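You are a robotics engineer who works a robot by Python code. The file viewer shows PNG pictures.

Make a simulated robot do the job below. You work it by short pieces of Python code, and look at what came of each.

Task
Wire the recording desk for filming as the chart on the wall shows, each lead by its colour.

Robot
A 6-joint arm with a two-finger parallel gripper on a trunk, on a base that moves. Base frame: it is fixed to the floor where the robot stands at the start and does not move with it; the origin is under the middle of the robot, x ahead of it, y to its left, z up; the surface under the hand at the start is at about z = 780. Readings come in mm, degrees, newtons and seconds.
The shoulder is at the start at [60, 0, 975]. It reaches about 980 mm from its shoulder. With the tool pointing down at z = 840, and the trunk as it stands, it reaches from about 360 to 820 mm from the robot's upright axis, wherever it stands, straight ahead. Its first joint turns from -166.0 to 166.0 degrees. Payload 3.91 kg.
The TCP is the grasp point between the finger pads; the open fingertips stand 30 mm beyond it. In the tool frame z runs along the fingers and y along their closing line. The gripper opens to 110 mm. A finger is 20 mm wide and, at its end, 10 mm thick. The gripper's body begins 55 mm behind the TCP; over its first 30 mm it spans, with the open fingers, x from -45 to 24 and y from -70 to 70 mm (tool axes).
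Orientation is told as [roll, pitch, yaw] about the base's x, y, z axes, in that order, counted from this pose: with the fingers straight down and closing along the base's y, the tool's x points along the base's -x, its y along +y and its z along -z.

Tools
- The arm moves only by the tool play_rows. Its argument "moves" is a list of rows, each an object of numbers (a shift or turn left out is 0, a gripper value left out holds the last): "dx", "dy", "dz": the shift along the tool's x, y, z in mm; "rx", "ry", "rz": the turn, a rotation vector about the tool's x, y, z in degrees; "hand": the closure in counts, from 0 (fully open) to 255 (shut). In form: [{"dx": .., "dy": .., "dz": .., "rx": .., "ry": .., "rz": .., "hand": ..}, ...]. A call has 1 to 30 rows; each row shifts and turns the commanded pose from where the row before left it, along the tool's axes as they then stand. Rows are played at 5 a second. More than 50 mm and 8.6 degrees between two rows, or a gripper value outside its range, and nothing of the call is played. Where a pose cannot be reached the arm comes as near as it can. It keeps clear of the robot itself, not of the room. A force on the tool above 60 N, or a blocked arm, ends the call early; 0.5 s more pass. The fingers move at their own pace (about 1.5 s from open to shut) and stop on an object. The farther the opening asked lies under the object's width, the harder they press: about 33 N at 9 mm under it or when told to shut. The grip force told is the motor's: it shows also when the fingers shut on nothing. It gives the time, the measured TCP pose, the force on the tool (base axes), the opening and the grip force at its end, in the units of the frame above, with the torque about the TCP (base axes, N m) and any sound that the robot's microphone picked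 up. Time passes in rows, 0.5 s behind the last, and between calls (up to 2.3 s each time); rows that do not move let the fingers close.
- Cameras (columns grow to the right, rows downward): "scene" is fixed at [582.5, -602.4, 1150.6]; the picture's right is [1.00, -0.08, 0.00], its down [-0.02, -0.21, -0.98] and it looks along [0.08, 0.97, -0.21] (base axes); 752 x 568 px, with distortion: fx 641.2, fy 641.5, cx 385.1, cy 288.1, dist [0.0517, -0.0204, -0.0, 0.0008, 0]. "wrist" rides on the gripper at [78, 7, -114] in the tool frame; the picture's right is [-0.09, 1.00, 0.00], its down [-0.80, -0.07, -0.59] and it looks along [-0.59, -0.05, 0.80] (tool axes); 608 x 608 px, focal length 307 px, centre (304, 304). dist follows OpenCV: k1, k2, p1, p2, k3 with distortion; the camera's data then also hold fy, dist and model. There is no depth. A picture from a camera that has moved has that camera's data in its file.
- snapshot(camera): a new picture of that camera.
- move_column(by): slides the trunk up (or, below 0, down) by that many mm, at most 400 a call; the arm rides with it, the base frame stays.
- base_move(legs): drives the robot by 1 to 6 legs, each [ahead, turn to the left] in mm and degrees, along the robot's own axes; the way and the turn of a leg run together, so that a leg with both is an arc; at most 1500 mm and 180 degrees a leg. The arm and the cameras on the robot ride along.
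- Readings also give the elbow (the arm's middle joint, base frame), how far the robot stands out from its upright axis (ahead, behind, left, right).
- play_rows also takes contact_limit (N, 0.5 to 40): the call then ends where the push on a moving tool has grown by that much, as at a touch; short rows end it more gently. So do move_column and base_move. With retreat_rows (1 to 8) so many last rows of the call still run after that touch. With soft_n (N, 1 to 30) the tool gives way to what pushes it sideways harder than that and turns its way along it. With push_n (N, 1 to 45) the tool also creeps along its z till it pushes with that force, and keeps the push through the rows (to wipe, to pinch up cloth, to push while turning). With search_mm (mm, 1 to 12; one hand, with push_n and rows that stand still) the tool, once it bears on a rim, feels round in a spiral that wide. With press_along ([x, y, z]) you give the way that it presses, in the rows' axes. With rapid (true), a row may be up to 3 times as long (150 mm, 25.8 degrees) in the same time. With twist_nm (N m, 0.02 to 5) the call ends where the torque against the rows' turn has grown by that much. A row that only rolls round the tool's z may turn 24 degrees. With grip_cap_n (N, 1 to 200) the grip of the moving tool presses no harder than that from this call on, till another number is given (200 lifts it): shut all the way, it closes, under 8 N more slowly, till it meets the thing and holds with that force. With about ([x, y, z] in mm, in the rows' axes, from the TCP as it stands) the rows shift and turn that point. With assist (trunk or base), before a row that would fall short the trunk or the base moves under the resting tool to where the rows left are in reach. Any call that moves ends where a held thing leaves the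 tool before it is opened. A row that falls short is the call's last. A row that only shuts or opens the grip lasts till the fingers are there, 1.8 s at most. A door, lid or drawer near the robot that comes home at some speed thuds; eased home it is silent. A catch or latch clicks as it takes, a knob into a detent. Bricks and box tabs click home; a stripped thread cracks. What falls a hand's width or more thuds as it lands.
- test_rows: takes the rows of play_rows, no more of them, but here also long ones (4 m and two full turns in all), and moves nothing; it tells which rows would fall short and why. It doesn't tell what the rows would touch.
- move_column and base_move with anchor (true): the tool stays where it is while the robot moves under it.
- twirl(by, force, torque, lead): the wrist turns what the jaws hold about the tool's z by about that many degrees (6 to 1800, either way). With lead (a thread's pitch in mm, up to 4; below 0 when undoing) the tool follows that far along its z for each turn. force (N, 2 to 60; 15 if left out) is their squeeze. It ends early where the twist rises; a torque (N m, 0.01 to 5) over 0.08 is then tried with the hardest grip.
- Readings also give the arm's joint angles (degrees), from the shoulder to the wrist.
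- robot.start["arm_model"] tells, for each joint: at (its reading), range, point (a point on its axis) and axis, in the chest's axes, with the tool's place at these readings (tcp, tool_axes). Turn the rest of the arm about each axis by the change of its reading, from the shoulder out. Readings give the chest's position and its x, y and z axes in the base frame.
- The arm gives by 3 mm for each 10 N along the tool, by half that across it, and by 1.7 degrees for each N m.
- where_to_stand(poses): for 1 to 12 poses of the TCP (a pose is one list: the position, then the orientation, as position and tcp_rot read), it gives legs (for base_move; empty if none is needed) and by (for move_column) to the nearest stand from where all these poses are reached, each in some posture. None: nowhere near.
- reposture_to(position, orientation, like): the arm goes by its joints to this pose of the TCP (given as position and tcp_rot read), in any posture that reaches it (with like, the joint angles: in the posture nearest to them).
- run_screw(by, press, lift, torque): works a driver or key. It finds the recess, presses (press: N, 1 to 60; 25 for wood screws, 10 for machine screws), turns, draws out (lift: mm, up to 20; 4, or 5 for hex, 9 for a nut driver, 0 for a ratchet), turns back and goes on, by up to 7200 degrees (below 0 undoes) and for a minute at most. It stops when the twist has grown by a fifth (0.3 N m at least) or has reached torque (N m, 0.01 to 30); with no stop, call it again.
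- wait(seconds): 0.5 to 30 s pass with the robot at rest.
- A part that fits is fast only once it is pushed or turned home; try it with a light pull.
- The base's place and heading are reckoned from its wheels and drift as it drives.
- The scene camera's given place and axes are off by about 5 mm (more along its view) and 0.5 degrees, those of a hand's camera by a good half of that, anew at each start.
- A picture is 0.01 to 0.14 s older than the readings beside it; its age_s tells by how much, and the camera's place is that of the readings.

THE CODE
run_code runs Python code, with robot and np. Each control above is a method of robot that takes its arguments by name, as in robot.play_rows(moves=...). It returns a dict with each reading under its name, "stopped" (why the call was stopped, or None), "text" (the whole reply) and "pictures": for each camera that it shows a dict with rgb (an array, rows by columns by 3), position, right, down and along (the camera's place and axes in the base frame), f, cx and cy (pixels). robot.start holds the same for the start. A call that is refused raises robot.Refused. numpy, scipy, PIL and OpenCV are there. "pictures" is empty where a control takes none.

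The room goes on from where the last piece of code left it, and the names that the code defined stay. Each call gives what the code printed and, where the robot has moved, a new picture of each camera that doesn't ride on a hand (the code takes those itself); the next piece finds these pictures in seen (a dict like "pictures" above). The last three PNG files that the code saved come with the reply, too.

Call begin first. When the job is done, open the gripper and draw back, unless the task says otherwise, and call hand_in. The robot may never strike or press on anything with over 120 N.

Request:
begin()

```text
The code runs in /workdir/runs/start0.
time_s: 0.0
position: [415.1, 111.8, 1123.8]
tcp_rot: [0.1, 0.1, 0.0]
wrist_force: [0.2, -0.8, 0.7]
ft_torque: [0.0, 0.01, -0.02]
width: 109.9
grip_force: 0.1
joint angles: [-17.5, -5.0, 0.0, 108.3, 0.0, 76.7, 17.5]
elbow: [62.1, 1.3, 1376.1]
trunk travel left (down, up): [-400.0, 210.0]
robot x, y, heading: [0.0, -0.6, 0.0]
stands out: [463.0, 260.0, 263.0, 263.0]
chest position: [-0.3, -0.9, 974.7]
chest axes: [[1.0, 0.0, 0.0], [0.0, 1.0, 0.0], [0.0, 0.0, 1.0]]
at 0 s; pictures: scene
```

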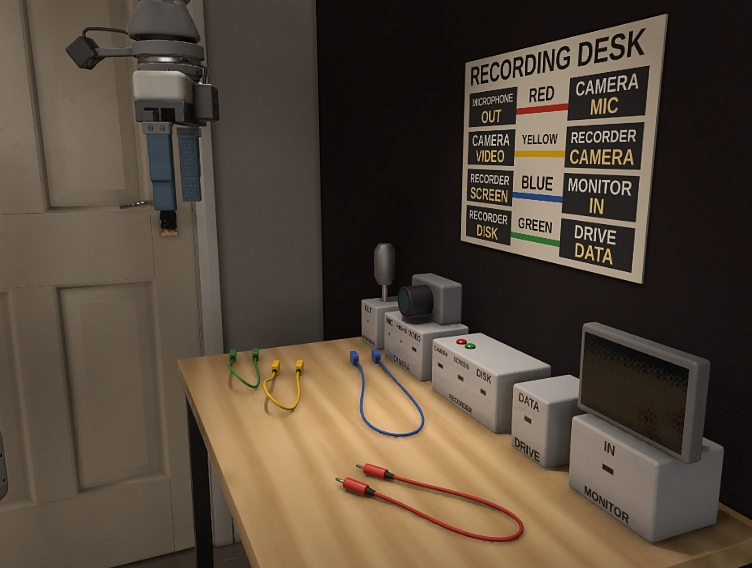

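```python
import numpy as np, cv2, json
from PIL import Image
s=robot.start
print({k:v for k,v in s.items() if k not in('pictures','text')})
for k,p in s['pictures'].items(): print(k,{a:b for a,b in p.items() if a!='rgb'})
r=robot.snapshot(camera='wrist')
print(r['text'])
p=r['pictures']['wrist']; print({a:b for a,b in p.items() if a!='rgb'})
Image.fromarray(p['rgb']).save('w.png')
im=Image.fromarray(s['pictures']['scene']['rgb'])
im.crop((340,220,752,560)).resize((1648,1360),Image.LANCZOS).save('s.png')
```

```text
{'stopped': None, 'time_s': 0.0, 'position': [415.1, 111.8, 1123.8], 'tcp_rot': [0.1, 0.1, 0.0], 'wrist_force': [0.2, -0.8, 0.7], 'ft_torque': [0.0, 0.01, -0.02], 'width': 109.9, 'grip_force': 0.1, 'joint angles': [-17.5, -5.0, 0.0, 108.3, 0.0, 76.7, 17.5], 'elbow': [62.1, 1.3, 1376.1], 'trunk travel left (down, up)': [-400.0, 210.0], 'robot x, y, heading': [0.0, -0.6, 0.0], 'stands out': [463.0, 260.0, 263.0, 263.0], 'chest position': [-0.3, -0.9, 974.7], 'chest axes': [[1.0, 0.0, 0.0], [0.0, 1.0, 0.0], [0.0, 0.0, 1.0]], 'arm_model': {'at': [-17.52, -4.97, 0.0, 108.3, 0.0, 76.67, 17.52], 'range': [[-164.0, 164.0], [-84.0, 118.0], [0.0, 0.0], [2.0, 147.0], [-164.0, 164.0], [-115.0, 115.0], [-172.0, 172.0]], 'point': [[60.0, 0.0, -159.8], [60.0, 0.0, 0.2], [50.0, -3.2, 119.7], [62.8, 0.9, 401.9], [181.0, 38.2, 411.4], [414.5, 111.9, 353.4], [414.5, 111.9, 283.4]], 'axis': [[0.0, 0.0, -1.0], [-0.301, 0.9536, 0.0], [0.0, 0.0, 0.0], [-0.301, 0.9536, 0.0], [0.9279, 0.2929, -0.2305], [-0.301, 0.9536, 0.0], [0.0001, 0.0, -1.0]], 'slides': [False, False, False, False, False, False, False], 'tcp': [414.5, 111.9, 148.4], 'tool_axes': [[-1.0, -0.0001, -0.0001], [-0.0001, 1.0, 0.0], [0.0001, 0.0, -1.0]]}}
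scene {'position': array([ 582.5, -602.4, 1150.6]), 'right': array([ 0.9969, -0.079 ,  0.    ]), 'down': array([-0.0165, -0.2084, -0.9779]), 'along': array([ 0.0772,  0.9748, -0.2091]), 'f': 641.2, 'cx': 385.1, 'cy': 288.1, 'fy': 641.5, 'dist': array([ 0.0517, -0.0204, -0.    ,  0.0008,  0.    ]), 'model': 'radial', 'age_s': 0.043}
wrist {'position': array([ 335.8,  119.3, 1237.2]), 'right': array([ 8.720e-02,  9.962e-01, -2.000e-04]), 'down': array([ 0.8014, -0.07  ,  0.594 ]), 'along': array([ 0.5918, -0.0519, -0.8044]), 'f': 306.6, 'cx': 304.0, 'cy': 304.0, 'age_s': 0.053}
taken
{'position': array([ 335.8,  119.3, 1237.2]), 'right': array([ 8.720e-02,  9.962e-01, -2.000e-04]), 'down': array([ 0.8014, -0.07  ,  0.594 ]), 'along': array([ 0.5918, -0.0519, -0.8044]), 'f': 306.6, 'cx': 304.0, 'cy': 304.0, 'age_s': 0.053}
at 0 s; pictures: w.png, s.png
```

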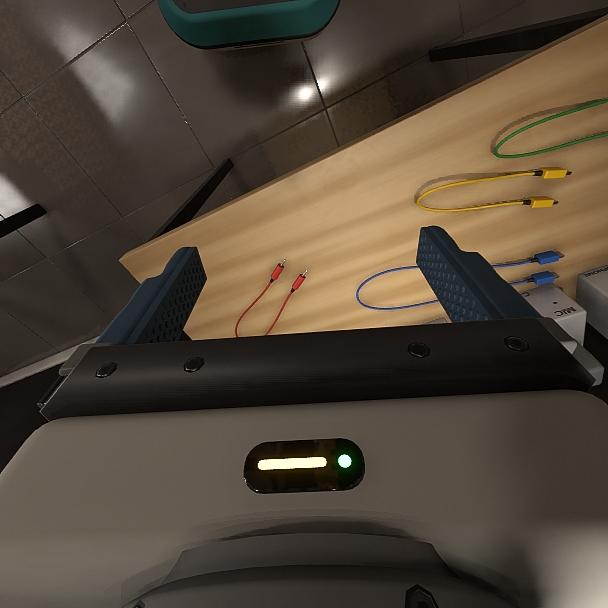

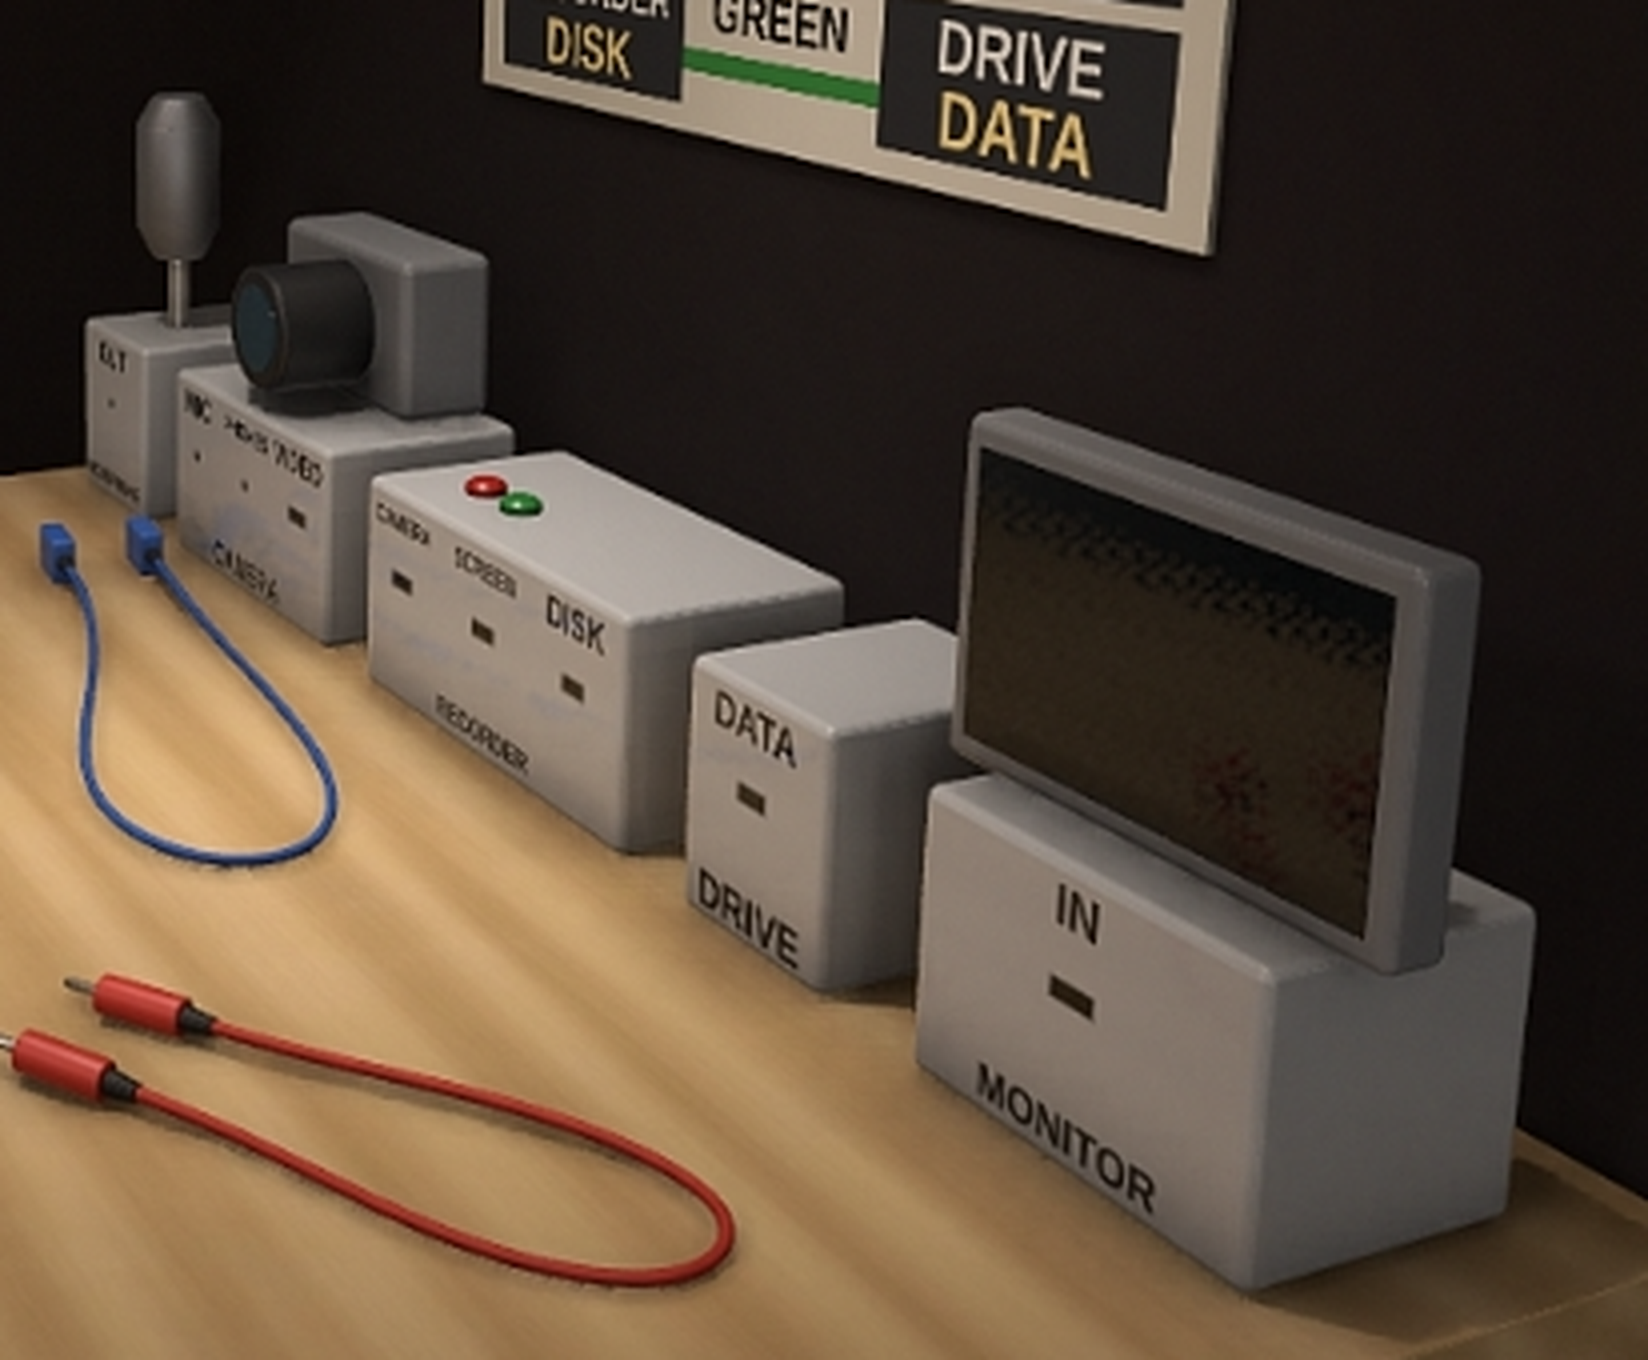

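```python
from scipy.spatial.transform import Rotation as Rot
np.set_printoptions(precision=2,suppress=True,linewidth=160)
def ray(p,u,v):
    if 'dist' in p and p.get('dist') is not None:
        K=np.array([[p['f'],0,p['cx']],[0,p.get('fy',p['f']),p['cy']],[0,0,1]])
        x,y=cv2.undistortPoints(np.array([[[u,v]]],float),K,np.array(p['dist'],float))[0,0]
    else:
        x,y=(u-p['cx'])/p['f'],(v-p['cy'])/p['f']
    d=np.array(p['right'])*x+np.array(p['down'])*y+np.array(p['along'])
    return np.array(p['position'],float),d/np.linalg.norm(d)
def onz(p,u,v,z=780):
    o,d=ray(p,u,v); return o+d*(z-o[2])/d[2]
def proj(p,X):
    X=np.atleast_2d(X)-np.array(p['position'])
    c=np.stack([X@p['right'],X@p['down'],X@p['along']],1)
    x,y=c[:,0]/c[:,2],c[:,1]/c[:,2]
    if p.get('dist') is not None:
        k1,k2,p1,p2,k3=p['dist']; r2=x*x+y*y; f=1+k1*r2+k2*r2**2+k3*r2**3
        x,y=x*f+2*p1*x*y+p2*(r2+2*x*x),y*f+p1*(r2+2*y*y)+2*p2*x*y
    return np.stack([p['cx']+p['f']*x,p['cy']+p.get('fy',p['f'])*y],1)
def tri(obs):
    A=np.zeros((3,3));b=np.zeros(3)
    for p,u,v in obs:
        o,d=ray(p,u,v);M=np.eye(3)-np.outer(d,d);A+=M;b+=M@o
    X=np.linalg.solve(A,b)
    return X,[float(np.linalg.norm(proj(p,X)[0]-[u,v])) for p,u,v in obs]
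S0=s['pictures']['scene'];W0=p
for n,(u,v) in dict(desk_far_left=(177,360),desk_front=(247,567),mon_fl=(569,485),mon_fr=(653,542),mon_br=(716,523),drive_fl=(512,446),drive_fr=(545,468),rec_fl=(432,391),rec_fr=(496,433),cam_fl=(385,358),cam_fr=(422,381),mic_fl=(362,340),mic_fr=(379,350),
   red1=(376,474),red2=(355,490),redloop=(520,530),blue1=(354,362),blue2=(376,360),blueloop=(400,436),y1=(275,372),y2=(299,371),g1=(233,361),g2=(255,360)).items():
    print(n,onz(S0,u,v))
for n,(u,v) in dict(red1=(299,283),red2=(278,271),y1=(554,174),y2=(542,203),b1=(546,258),b2=(543,279),deskc=(119,260),deske=(607,17)).items():
    print('w',n,onz(W0,u,v,785))
```

```text
desk_far_left [295.24 535.82 780.  ]
desk_front [498.62 -71.66 780.  ]
mon_fl [842.52  47.86 780.  ]
mon_fr [884.33 -61.87 780.  ]
mon_br [963.35 -34.36 780.  ]
drive_fl [805.04 147.99 780.  ]
drive_fr [828.34  88.34 780.  ]
rec_fl [731.8  345.81 780.  ]
rec_fr [794.22 187.38 780.  ]
cam_fl [670.85 515.68 780.  ]
cam_fr [722.15 391.55 780.  ]
mic_fl [633.88 633.14 780.  ]
mic_fr [663.26 564.61 780.  ]
red1 [626.46  88.38 780.  ]
red2 [600.75  54.29 780.  ]
redloop [762.3  -34.45 780.  ]
blue1 [613.57 497.45 780.  ]
blue2 [653.68 505.53 780.  ]
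blueloop [664.89 187.63 780.  ]
y1 [477.05 455.41 780.  ]
y2 [517.71 457.09 780.  ]
g1 [396.59 521.23 780.  ]
g2 [435.31 523.55 780.  ]
w red1 [622.34  85.4  785.  ]
w red2 [595.22  52.2  785.  ]
w y1 [474.1  457.49 785.  ]
w y2 [514.6  455.87 785.  ]
w b1 [609.24 496.22 785.  ]
w b2 [650.93 506.49 785.  ]
w deskc [ 551.43 -207.55  785.  ]
w deske [311.81 451.03 785.  ]
at 0 s; pictures: none, as the robot has not moved
```

```python
R0=np.diag([-1.,1,-1])
def RM(rpy): return Rot.from_euler('xyz',rpy,degrees=True).as_matrix()@R0
def RPY(R): return Rot.from_matrix(R@R0).as_euler('xyz',degrees=True)
YAW=20.0
A=np.array([np.cos(np.radians(YAW)),np.sin(np.radians(YAW)),0]);B=np.array([-A[1],A[0],0]);Z=np.array([0,0,1.])
D=np.stack([A,B,Z],1)
def W(a,b,z): return D@np.array([a,b,z],float)
def toD(X): return np.asarray(X)@D
last=dict(s)
def upd(r):
    global last
    if 'position' in r: last=r
    return r
def cur(): return np.array(last['position'],float),RM(last['tcp_rot'])
def mkrows(p0,Ra,p1,Rb,step=35,rstep=6,hand=None,n=None):
    rv=Rot.from_matrix(Ra.T@Rb).as_rotvec()
    if n is None: n=max(1,int(np.ceil(max(np.linalg.norm(p1-p0)/step,np.degrees(np.linalg.norm(rv))/rstep))))
    rows=[];R=Ra.copy()
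    for i in range(n):
        d=R.T@(p1-p0)/n;w=np.degrees(rv)/n
        row=dict(dx=d[0],dy=d[1],dz=d[2],rx=w[0],ry=w[1],rz=w[2])
        row={k:float(v) for k,v in row.items()}
        if hand is not None: row['hand']=hand
        rows.append(row);R=R@Rot.from_rotvec(rv/n).as_matrix()
    return rows
def st(r=None):
    r=r or last
    print('t',r.get('time_s'),'D',toD(r['position']),'rot',r['tcp_rot'],'F(D)',toD(r['wrist_force']),'T',r['ft_torque'],'w',r['width'],'g',r['grip_force'],'stop',r['stopped'], r.get('sound',''))
def goto(p1,rpy,step=35,rstep=6,hand=None,quiet=False,**kw):
    p0,Ra=cur();Rb=RM(rpy) if np.ndim(rpy)==1 else rpy
    rows=mkrows(p0,Ra,np.array(p1,float),Rb,step,rstep,hand)
    for i in range(0,len(rows),30):
        r=upd(robot.play_rows(moves=rows[i:i+30],**kw))
        if r['stopped']: break
    if not quiet: st()
    return r
def test(p1,rpy):
    p0,Ra=cur()
    r=robot.test_rows(moves=mkrows(p0,Ra,np.array(p1,float),RM(rpy),60,10))
    return r['text']
pics={}
def snap(name=None,cam='wrist'):
    p=robot.snapshot(camera=cam)['pictures'][cam]
    p['tcp'],p['R']=cur()
    if name: pics[name]=p
    return p
def show(p,fn='w.png',box=None,k=2,flip=False):
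    im=Image.fromarray(p['rgb'])
    if box: im=im.crop(box)
    im=im.resize((int(im.width*k),int(im.height*k)),Image.BICUBIC)
    if flip: im=im.rotate(180)
    im.save(fn)
for n,X in dict(mon=(865,-5,825),mic=(648,600,825),rec=(763,266,825)).items():
    d=toD(X);print(n,d)
    for th in (20,35):
        print(th,test(W(d[0]-25,d[1],845),[0,-th,YAW]))
```

```text
mon [ 811.12 -300.55  825.  ]
20 every row is in reach
35 every row is in reach
mic [814.13 342.19 825.  ]
20 every row is in reach
35 every row is in reach
rec [807.96 -11.   825.  ]
20 every row is in reach
35 every row is in reach
at 0 s; pictures: scene
```

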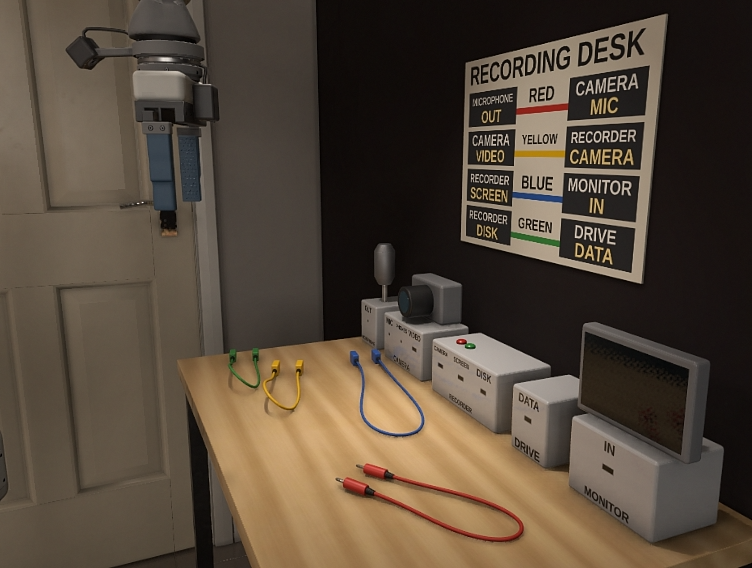

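```python
goto(W(650,0,930),[0,-30,YAW])
goto(W(720,0,880),[0,-30,YAW])
p=snap('rec1');show(p,flip=True)
print(last['text'])
```

```text
t 2.3 D [649.58   0.88 929.1 ] rot [0.0, -29.9, 20.1] F(D) [ 0.12 -0.26  0.2 ] T [-0.02, -0.01, 0.01] w 109.9 g 0.2 stop None 
t 3.4 D [721.1   -0.25 880.5 ] rot [-0.2, -30.1, 20.2] F(D) [ 0.41 -0.04 -0.1 ] T [-0.02, -0.03, 0.0] w 109.9 g 0.0 stop None 
time_s: 3.4
position: [677.7, 246.4, 880.5]
tcp_rot: [-0.2, -30.1, 20.2]
wrist_force: [0.4, 0.1, -0.1]
ft_torque: [-0.02, -0.03, 0.0]
width: 109.9
grip_force: 0.0
joint angles: [-22.0, 35.5, 0.0, 96.8, -3.7, 17.6, 5.1]
elbow: [301.7, 98.0, 1277.5]
joints allow a turn about the tool's z of: [160.0, -180.0]
trunk travel left (down, up): [-400.0, 210.0]
robot x, y, heading: [0.0, -0.6, 0.0]
stands out: [722.0, 260.0, 315.0, 263.0]
chest position: [-0.5, -0.9, 974.8]
chest axes: [[1.0, 0.0, 0.0002], [0.0, 1.0, 0.0001], [-0.0002, -0.0001, 1.0]]
at 3 s; pictures: scene, w.png
```

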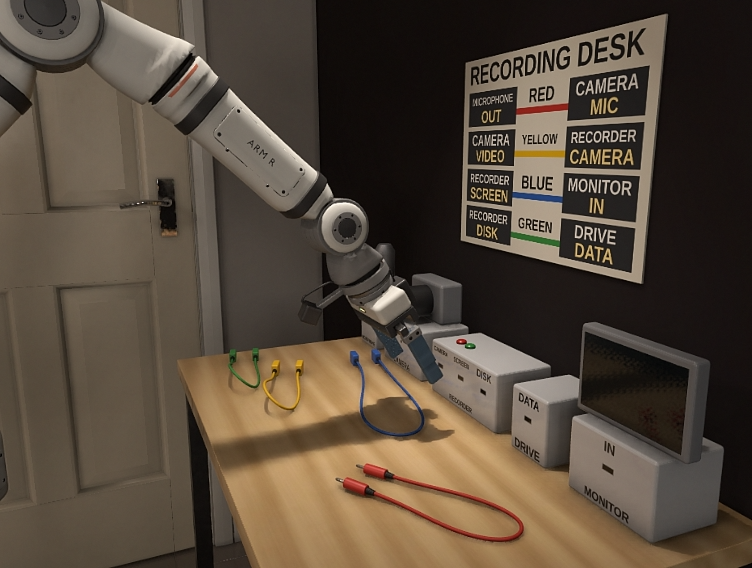

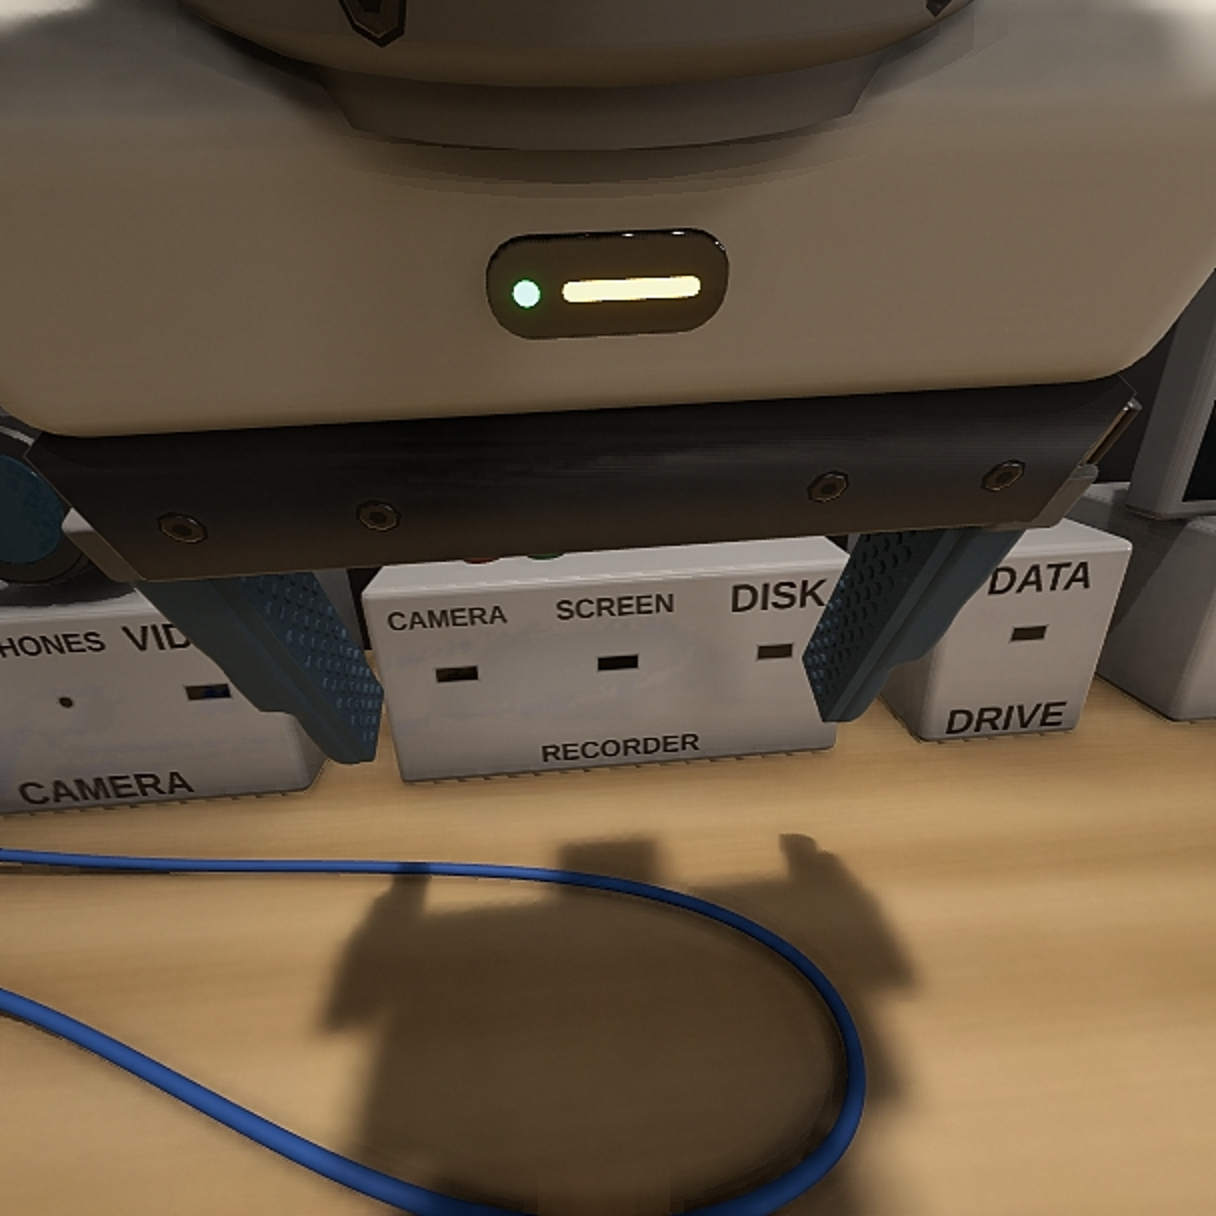

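```python
goto(W(700,0,930),[0,-30,YAW])
r=upd(robot.move_column(by=-120,anchor=True));st();print(last['joint angles'])
goto(W(720,-150,885),[0,-30,YAW]);upd(robot.wait(seconds=0.5));snap('drv1');print(last['joint angles'])
goto(W(720,-295,885),[0,-30,YAW]);upd(robot.wait(seconds=0.5));snap('mon1');print(last['joint angles'])
goto(W(720,180,885),[0,-30,YAW]);upd(robot.wait(seconds=0.5));snap('cam1');print(last['joint angles'])
goto(W(720,310,885),[0,-30,YAW]);upd(robot.wait(seconds=0.5));snap('mic1');print(last['joint angles'])
for i,n in enumerate(['mon1','cam1','mic1']): show(pics[n],f'w{i}.png',box=(0,0,608,360),flip=True)
```

```text
t 4.2 D [699.28   0.03 928.6 ] rot [0.0, -30.0, 19.5] F(D) [-0.5   0.08 -0.2 ] T [0.01, -0.03, 0.02] w 109.9 g 0.1 stop None 
t 6.7 D [700.39  -2.18 928.9 ] rot [0.1, -29.9, 19.6] F(D) [0.03 0.09 0.2 ] T [-0.01, 0.0, 0.01] w 109.9 g 0.1 stop None 
[-22.2, 22.0, 0.0, 90.2, -2.0, 38.0, 3.8]
t 8.1 D [ 720.46 -149.96  885.9 ] rot [0.1, -30.2, 20.3] F(D) [ 0.8   0.45 -0.5 ] T [-0.01, -0.03, 0.0] w 109.9 g 0.0 stop None 
[-7.0, 28.6, 0.0, 87.0, 11.4, 35.3, -20.8]
t 10.0 D [ 720.44 -294.46  882.3 ] rot [0.0, -30.2, 20.2] F(D) [-0.46  0.49  0.6 ] T [-0.02, -0.02, -0.03] w 109.9 g 0.0 stop None 
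[6.1, 35.8, 0.0, 75.3, 19.0, 42.9, -37.2]
t 13.7 D [722.28 182.79 887.7 ] rot [-0.1, -30.0, 19.9] F(D) [ 0.36 -0.77  0.6 ] T [-0.02, -0.01, -0.03] w 109.9 g 0.1 stop None 
[-39.7, 31.8, 0.0, 81.3, -15.3, 39.6, 29.2]
t 15.4 D [718.78 307.4  885.7 ] rot [-0.1, -29.9, 20.0] F(D) [-0.02 -0.63  0.  ] T [-0.01, -0.02, 0.02] w 109.9 g 0.1 stop None 
[-50.3, 39.8, 0.0, 67.6, -19.8, 47.9, 40.4]
at 16 s; pictures: scene, w0.png, w1.png, w2.png
```

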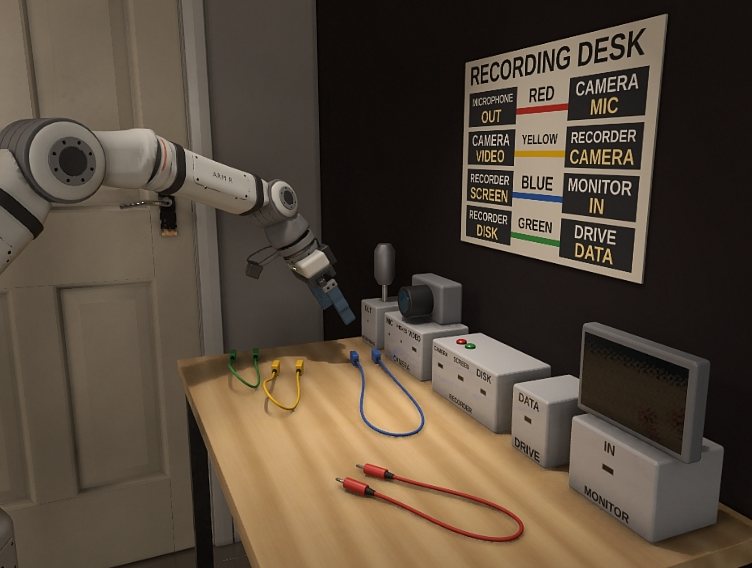

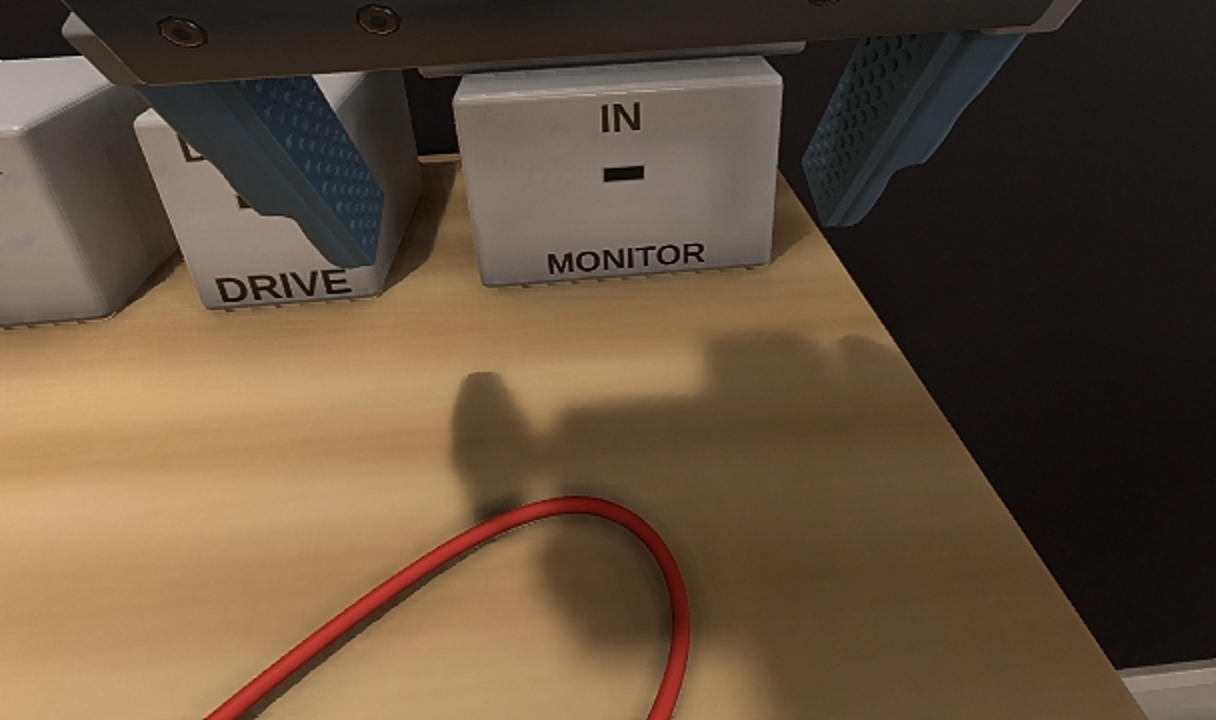

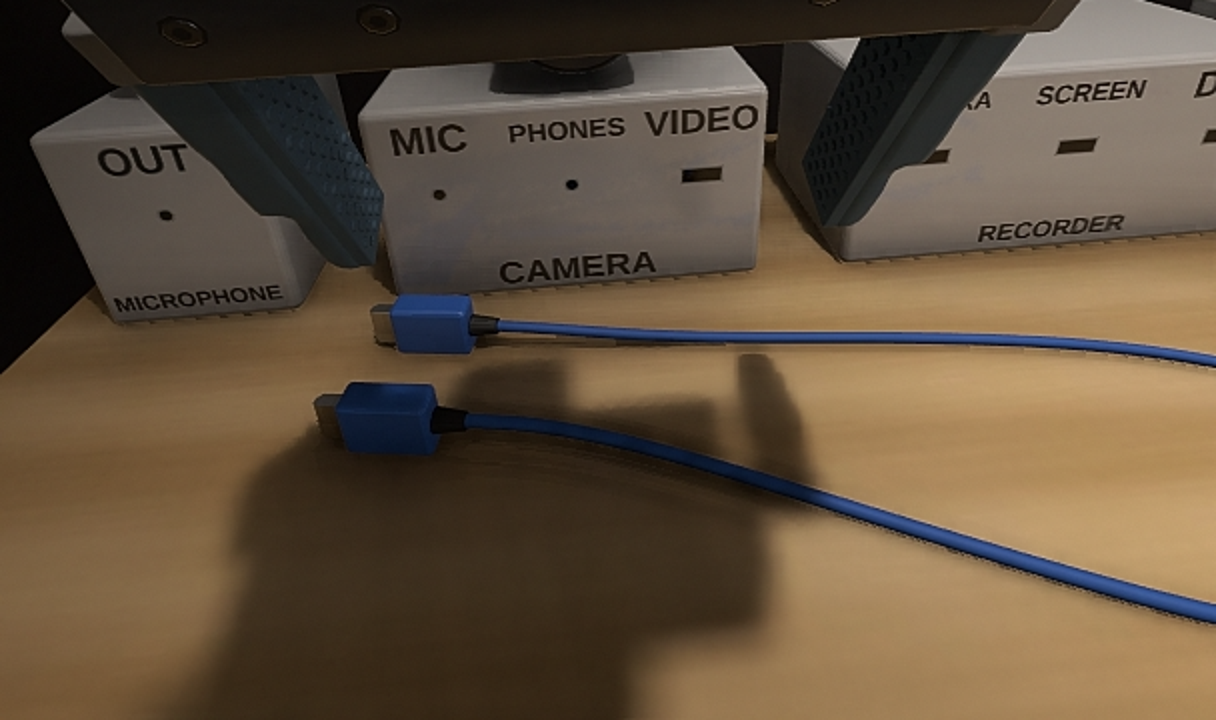

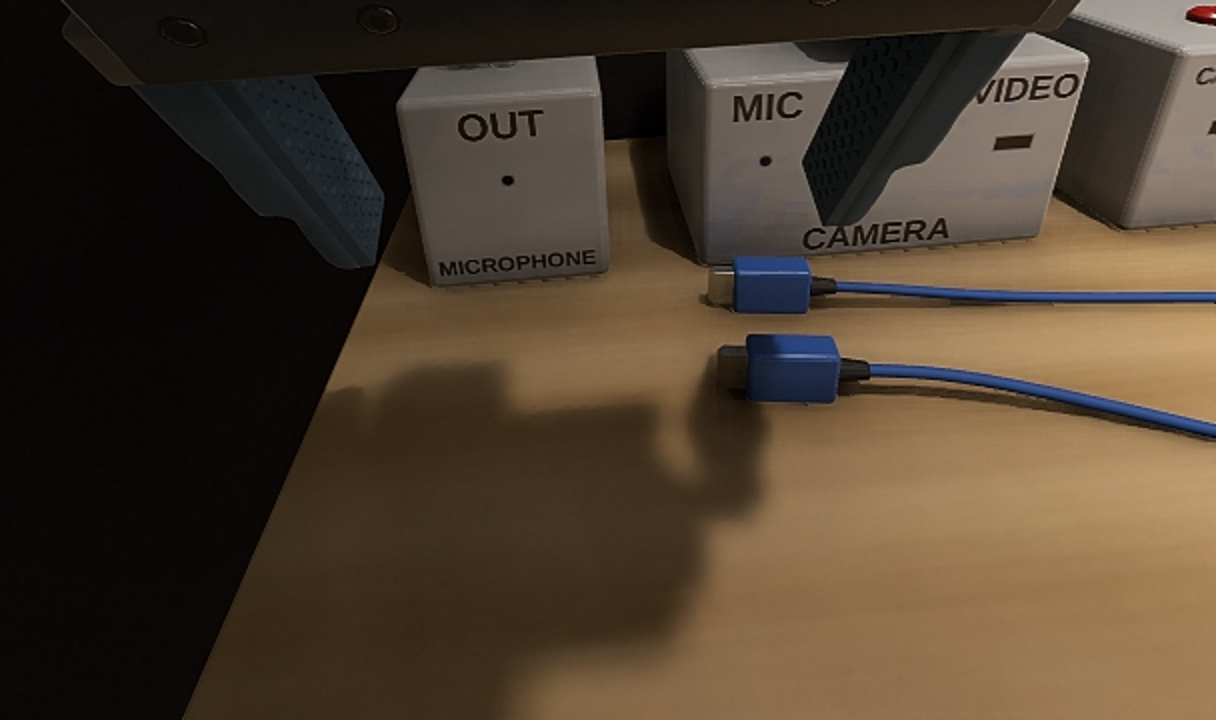

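```python
goto(W(690,260,900),[0,0,YAW]);upd(robot.wait(seconds=0.5));snap('top_b')
goto(W(590,260,860),[0,0,YAW]);upd(robot.wait(seconds=0.5));snap('top_y')
goto(W(740,250,860),[0,-5,YAW]);upd(robot.wait(seconds=0.5));snap('top_b2')
for i,n in enumerate(['top_b','top_y','top_b2']): show(pics[n],f'w{i}.png',box=(0,0,608,360),flip=True)
```

```text
t 17.4 D [689.22 261.55 900.7 ] rot [0.1, 0.0, 20.0] F(D) [-0.38 -0.18  0.8 ] T [0.0, 0.0, -0.02] w 109.9 g 0.1 stop None 
t 19.2 D [589.57 259.4  857.2 ] rot [0.1, 0.0, 20.0] F(D) [0.01 0.32 0.2 ] T [0.03, 0.05, -0.04] w 109.9 g 0.1 stop None 
t 21.2 D [740.45 250.56 862.6 ] rot [-0.3, -4.9, 19.9] F(D) [-0.04 -0.41 -0.2 ] T [0.01, -0.03, 0.0] w 109.9 g 0.1 stop None
at 22 s; pictures: scene, w0.png, w1.png, w2.png
```

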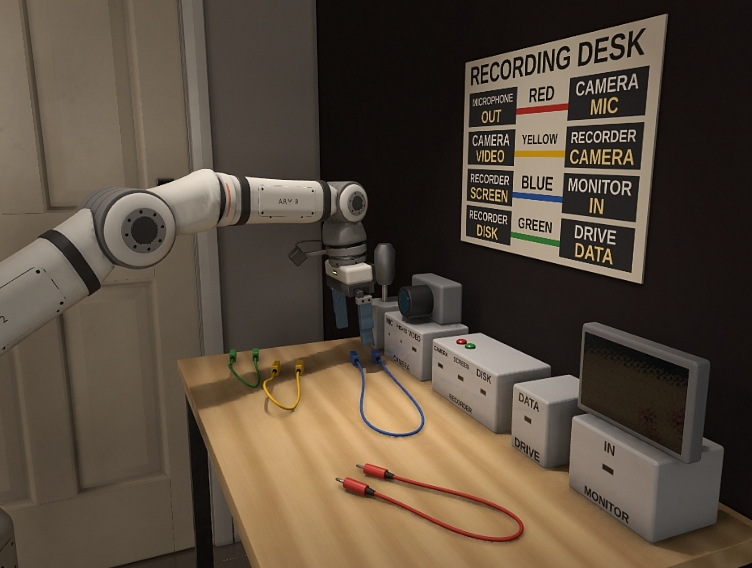

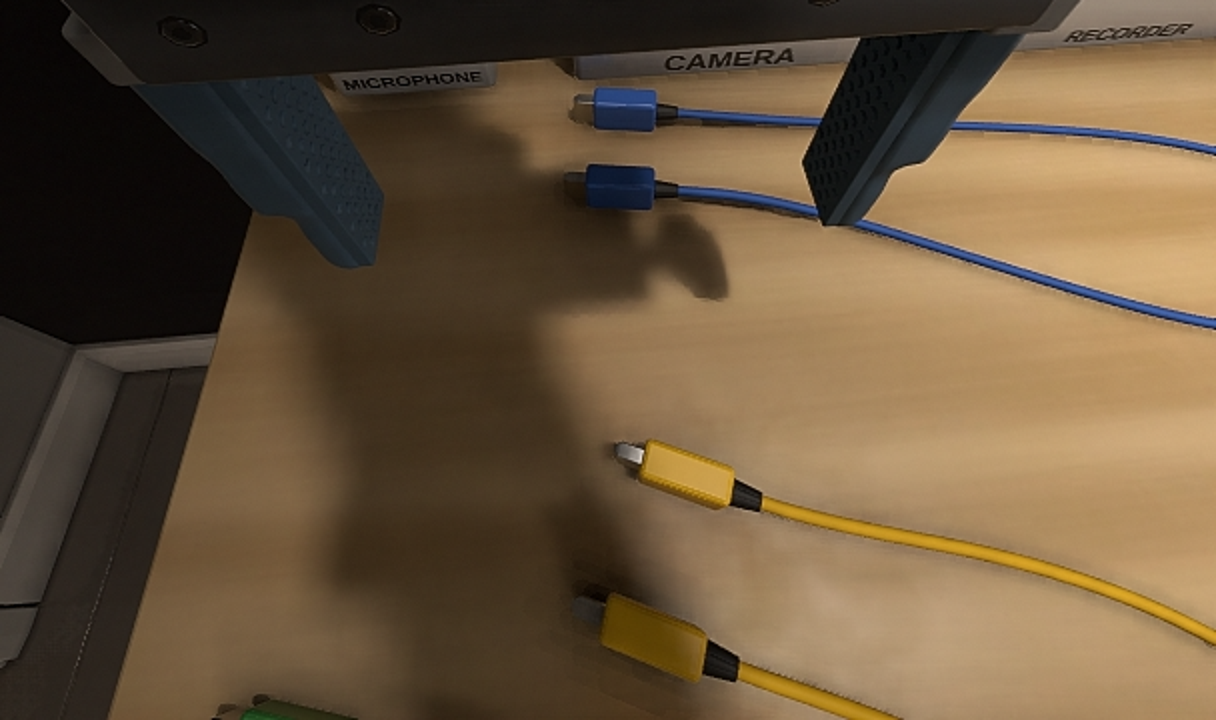

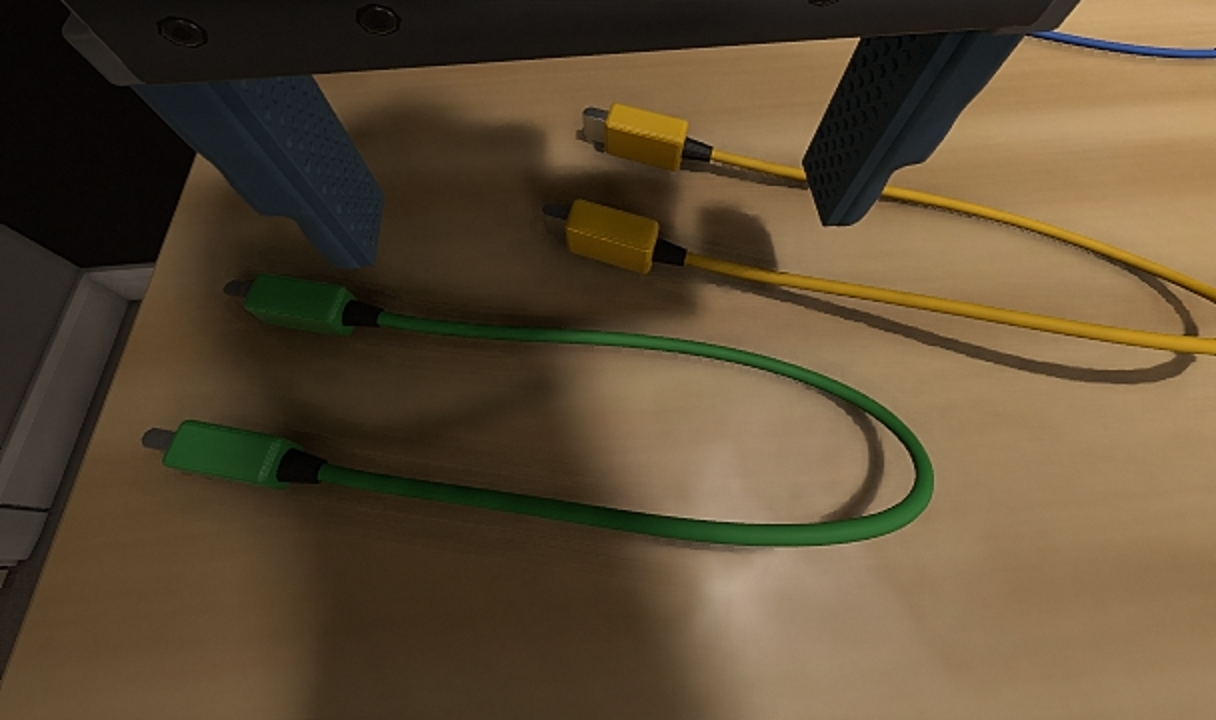

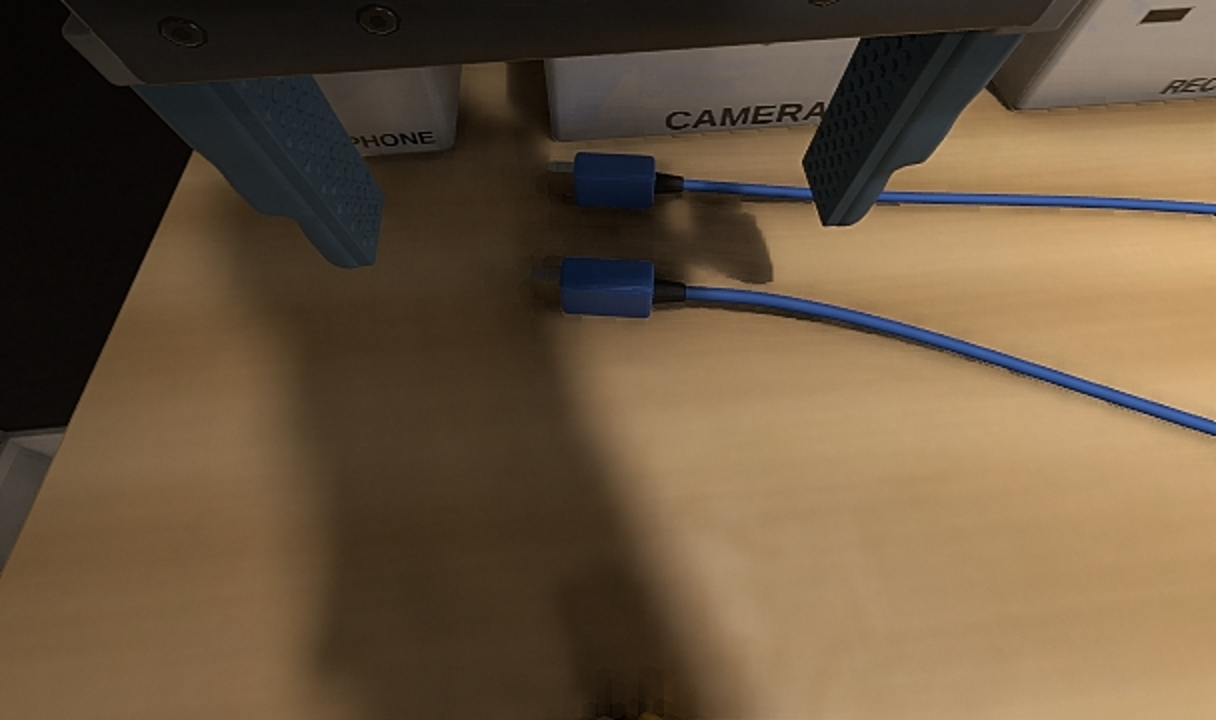

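```python
def fl(u,v,k=2,box=(0,0,608,360)):
    # from flipped, enlarged picture to raw pixel coordinates
    return box[2]-u/k-0.5, box[3]-v/k-0.5
print('skirting',toD(onz(pics['top_b'],*fl(72,375),0)),toD(onz(pics['top_b'],*fl(200,368),0)),toD(onz(pics['top_b'],*fl(60,600),0)))
print('desk edge',toD(onz(pics['top_b'],*fl(250,215))),toD(onz(pics['top_b'],*fl(112,715))))
def zoom(p,c,h=40,k=8,flip=True):
    u,v=int(round(c[0])),int(round(c[1]))
    im=Image.fromarray(p['rgb']).crop((u-h,v-h,u+h,v+h)).resize((2*h*k,2*h*k),Image.BICUBIC)
    return im.rotate(180) if flip else im
def mosaic(ims,fn='m.png',cols=2,gamma=1.0):
    w=max(i.width for i in ims);h=max(i.height for i in ims);rows=(len(ims)+cols-1)//cols
    M=Image.new('RGB',(w*cols,h*rows))
    for i,im in enumerate(ims): M.paste(im,((i%cols)*w,(i//cols)*h))
    if gamma!=1: M=Image.fromarray((255*(np.array(M)/255.)**gamma).astype(np.uint8))
    M.save(fn)
mosaic([zoom(pics['mic1'],fl(780,370),45,7),zoom(pics['cam1'],fl(380,415),45,7),zoom(pics['top_y'],fl(630,135),45,7),zoom(pics['top_b'],fl(670,470),45,7)],gamma=0.7)
```

```text
skirting [ 924.87 1081.45    0.  ] [917.65 885.19   0.  ] [639.48 979.3    0.  ]
desk edge [745.37 409.03 780.  ] [592.14 408.02 780.  ]
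at 22 s; pictures: m.png
```

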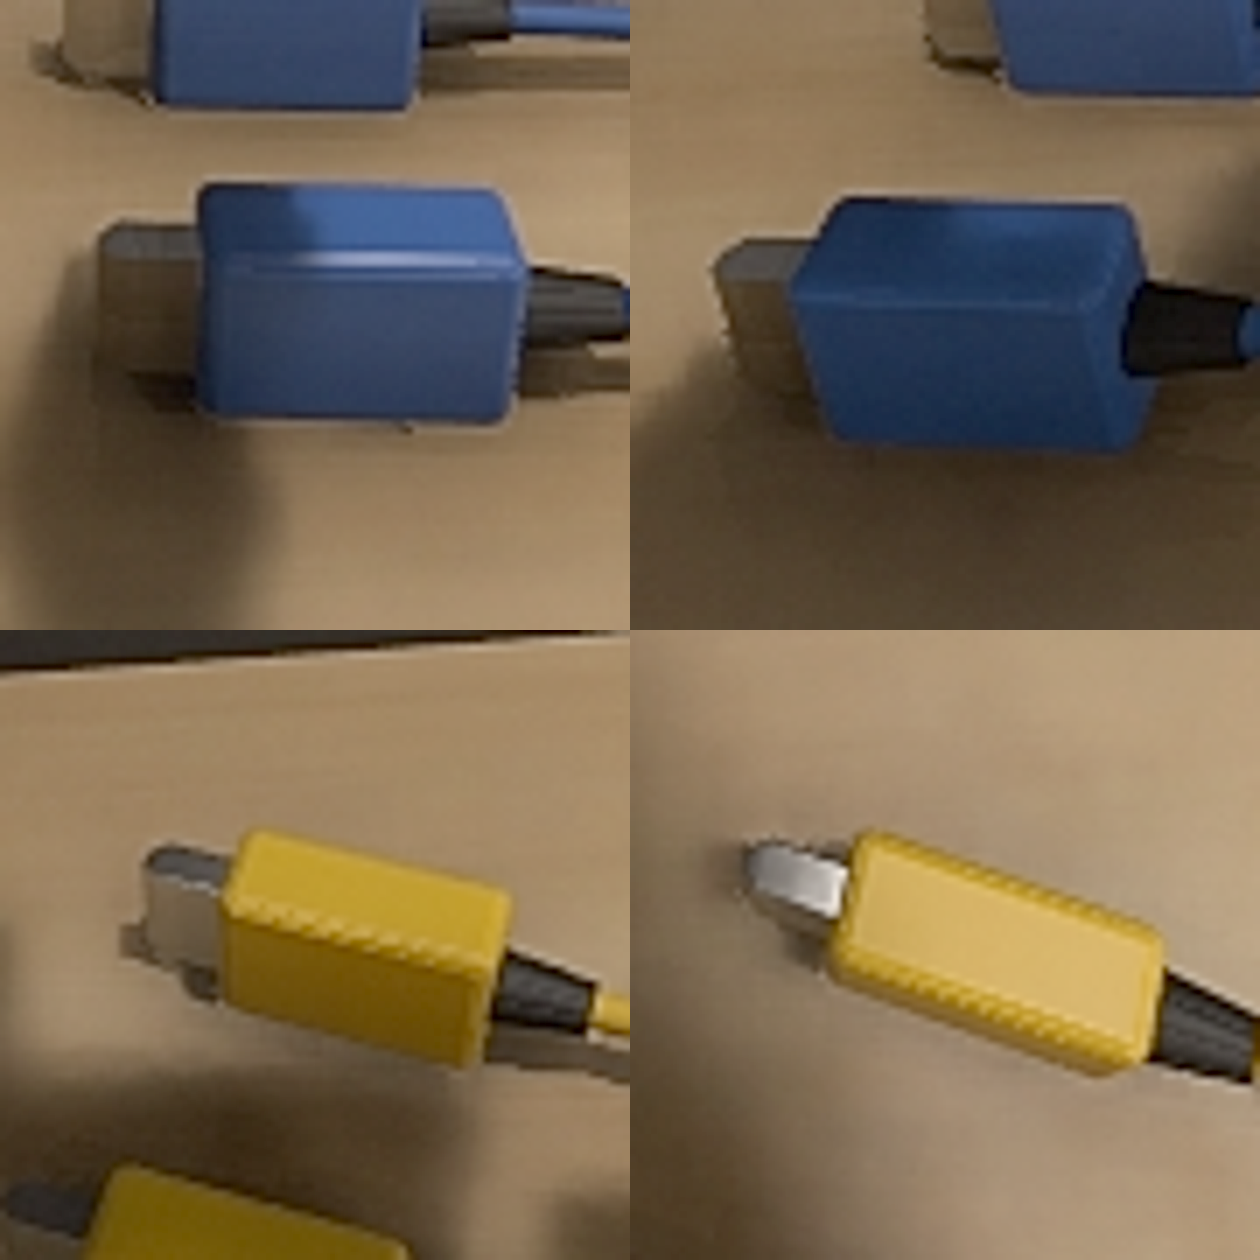

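```python
def blob(p,c,h=14):
    u,v=int(round(c[0])),int(round(c[1]))
    g=p['rgb'][v-h:v+h+1,u-h-4:u+h+5].astype(float).mean(2)
    bg=np.percentile(g,70);lo=np.percentile(g,0.7)
    m=(g<bg-0.45*(bg-lo)).astype(np.uint8)
    n,lab,stt,cen=cv2.connectedComponentsWithStats(m)
    if n<2: return None
    i=1+np.argmin([np.hypot(cen[j,0]-h-4,cen[j,1]-h) if stt[j,4]>5 else 99 for j in range(1,n)])
    mm=lab==i
    if mm[0].any() or mm[-1].any() or mm[:,0].any() or mm[:,-1].any(): return None
    core=np.median(g[mm])
    md=cv2.dilate(mm.astype(np.uint8),np.ones((3,3),np.uint8))>0
    w=np.clip((bg-g)/(bg-core),0,1)*md
    yy,xx=np.mgrid[:g.shape[0],:g.shape[1]]
    return np.array([u-h-4+(w*xx).sum()/w.sum(),v-h+(w*yy).sum()/w.sum()]),w.sum(),stt[i,2:4]
man={'rec1':dict(rcam=(457,674),rscr=(618,662),rdisk=(774,652),data=(1028,633),video=(208,692),phones=(66,702)),
 'mon1':dict(mon=(624,173)),
 'cam1':dict(out=(166,215),mic=(439,194),phones=(572,184),video=(701,175),rscr=(1076,146)),
 'mic1':dict(out=(507,180),mic=(765,161),video=(1013,142))}
obs={}
for n,dd in man.items():
    for k,(u,v) in dd.items():
        b=blob(pics[n],fl(u,v,2,(0,0,608,608 if n=='rec1' else 360)))
        obs.setdefault(k,{})[n]=b[0]
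for k,o in obs.items():
    if len(o)>1:
        X,e=tri([(pics[n],*uv) for n,uv in o.items()]);print(k,toD(X),np.round(e,2))
goto(W(700,250,920),[0,-25,YAW])
views=[('c1',(745,300,862),[0,-30,YAW]),('c2',(735,230,870),[0,-25,YAW+20]),('c3',(735,180,865),[0,-40,YAW-20]),('c4',(700,150,930),[10,-25,YAW]),('c5',(750,80,862),[0,-30,YAW]),('c6',(740,0,860),[-12,-20,YAW+10]),('c7',(750,-100,862),[0,-30,YAW]),('c8',(700,-150,920),[0,-28,YAW-20]),('c9',(740,-220,862),[0,-35,YAW+15]),('c10',(755,-300,860),[0,-28,YAW])]
for n,X,rpy in views:
    goto(W(*X),rpy,step=25,quiet=True);upd(robot.wait(seconds=0.5));snap(n)
st()
mosaic([Image.fromarray(pics[n]['rgb'][100:340]).rotate(180) for n,_,_ in views],cols=2)
```

```text
rscr [800.33  -9.   829.55] [0.14 0.18]
video [800.57 141.36 829.31] [0.32 0.2  0.36]
phones [800.76 191.23 829.34] [0.12 0.11]
out [801.07 340.69 829.29] [0.11 0.12]
mic [800.81 241.11 829.23] [0.05 0.05]
t 22.9 D [699.98 247.84 919.  ] rot [0.0, -25.0, 20.3] F(D) [ 0.41 -0.04  1.1 ] T [0.01, -0.01, 0.01] w 109.9 g 0.1 stop None 
t 42.1 D [ 755.92 -298.12  860.4 ] rot [-0.1, -28.0, 20.2] F(D) [-0.3   0.64 -0.4 ] T [0.01, 0.04, 0.01] w 109.9 g 0.1 stop None
at 42 s; pictures: scene, m.png
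```

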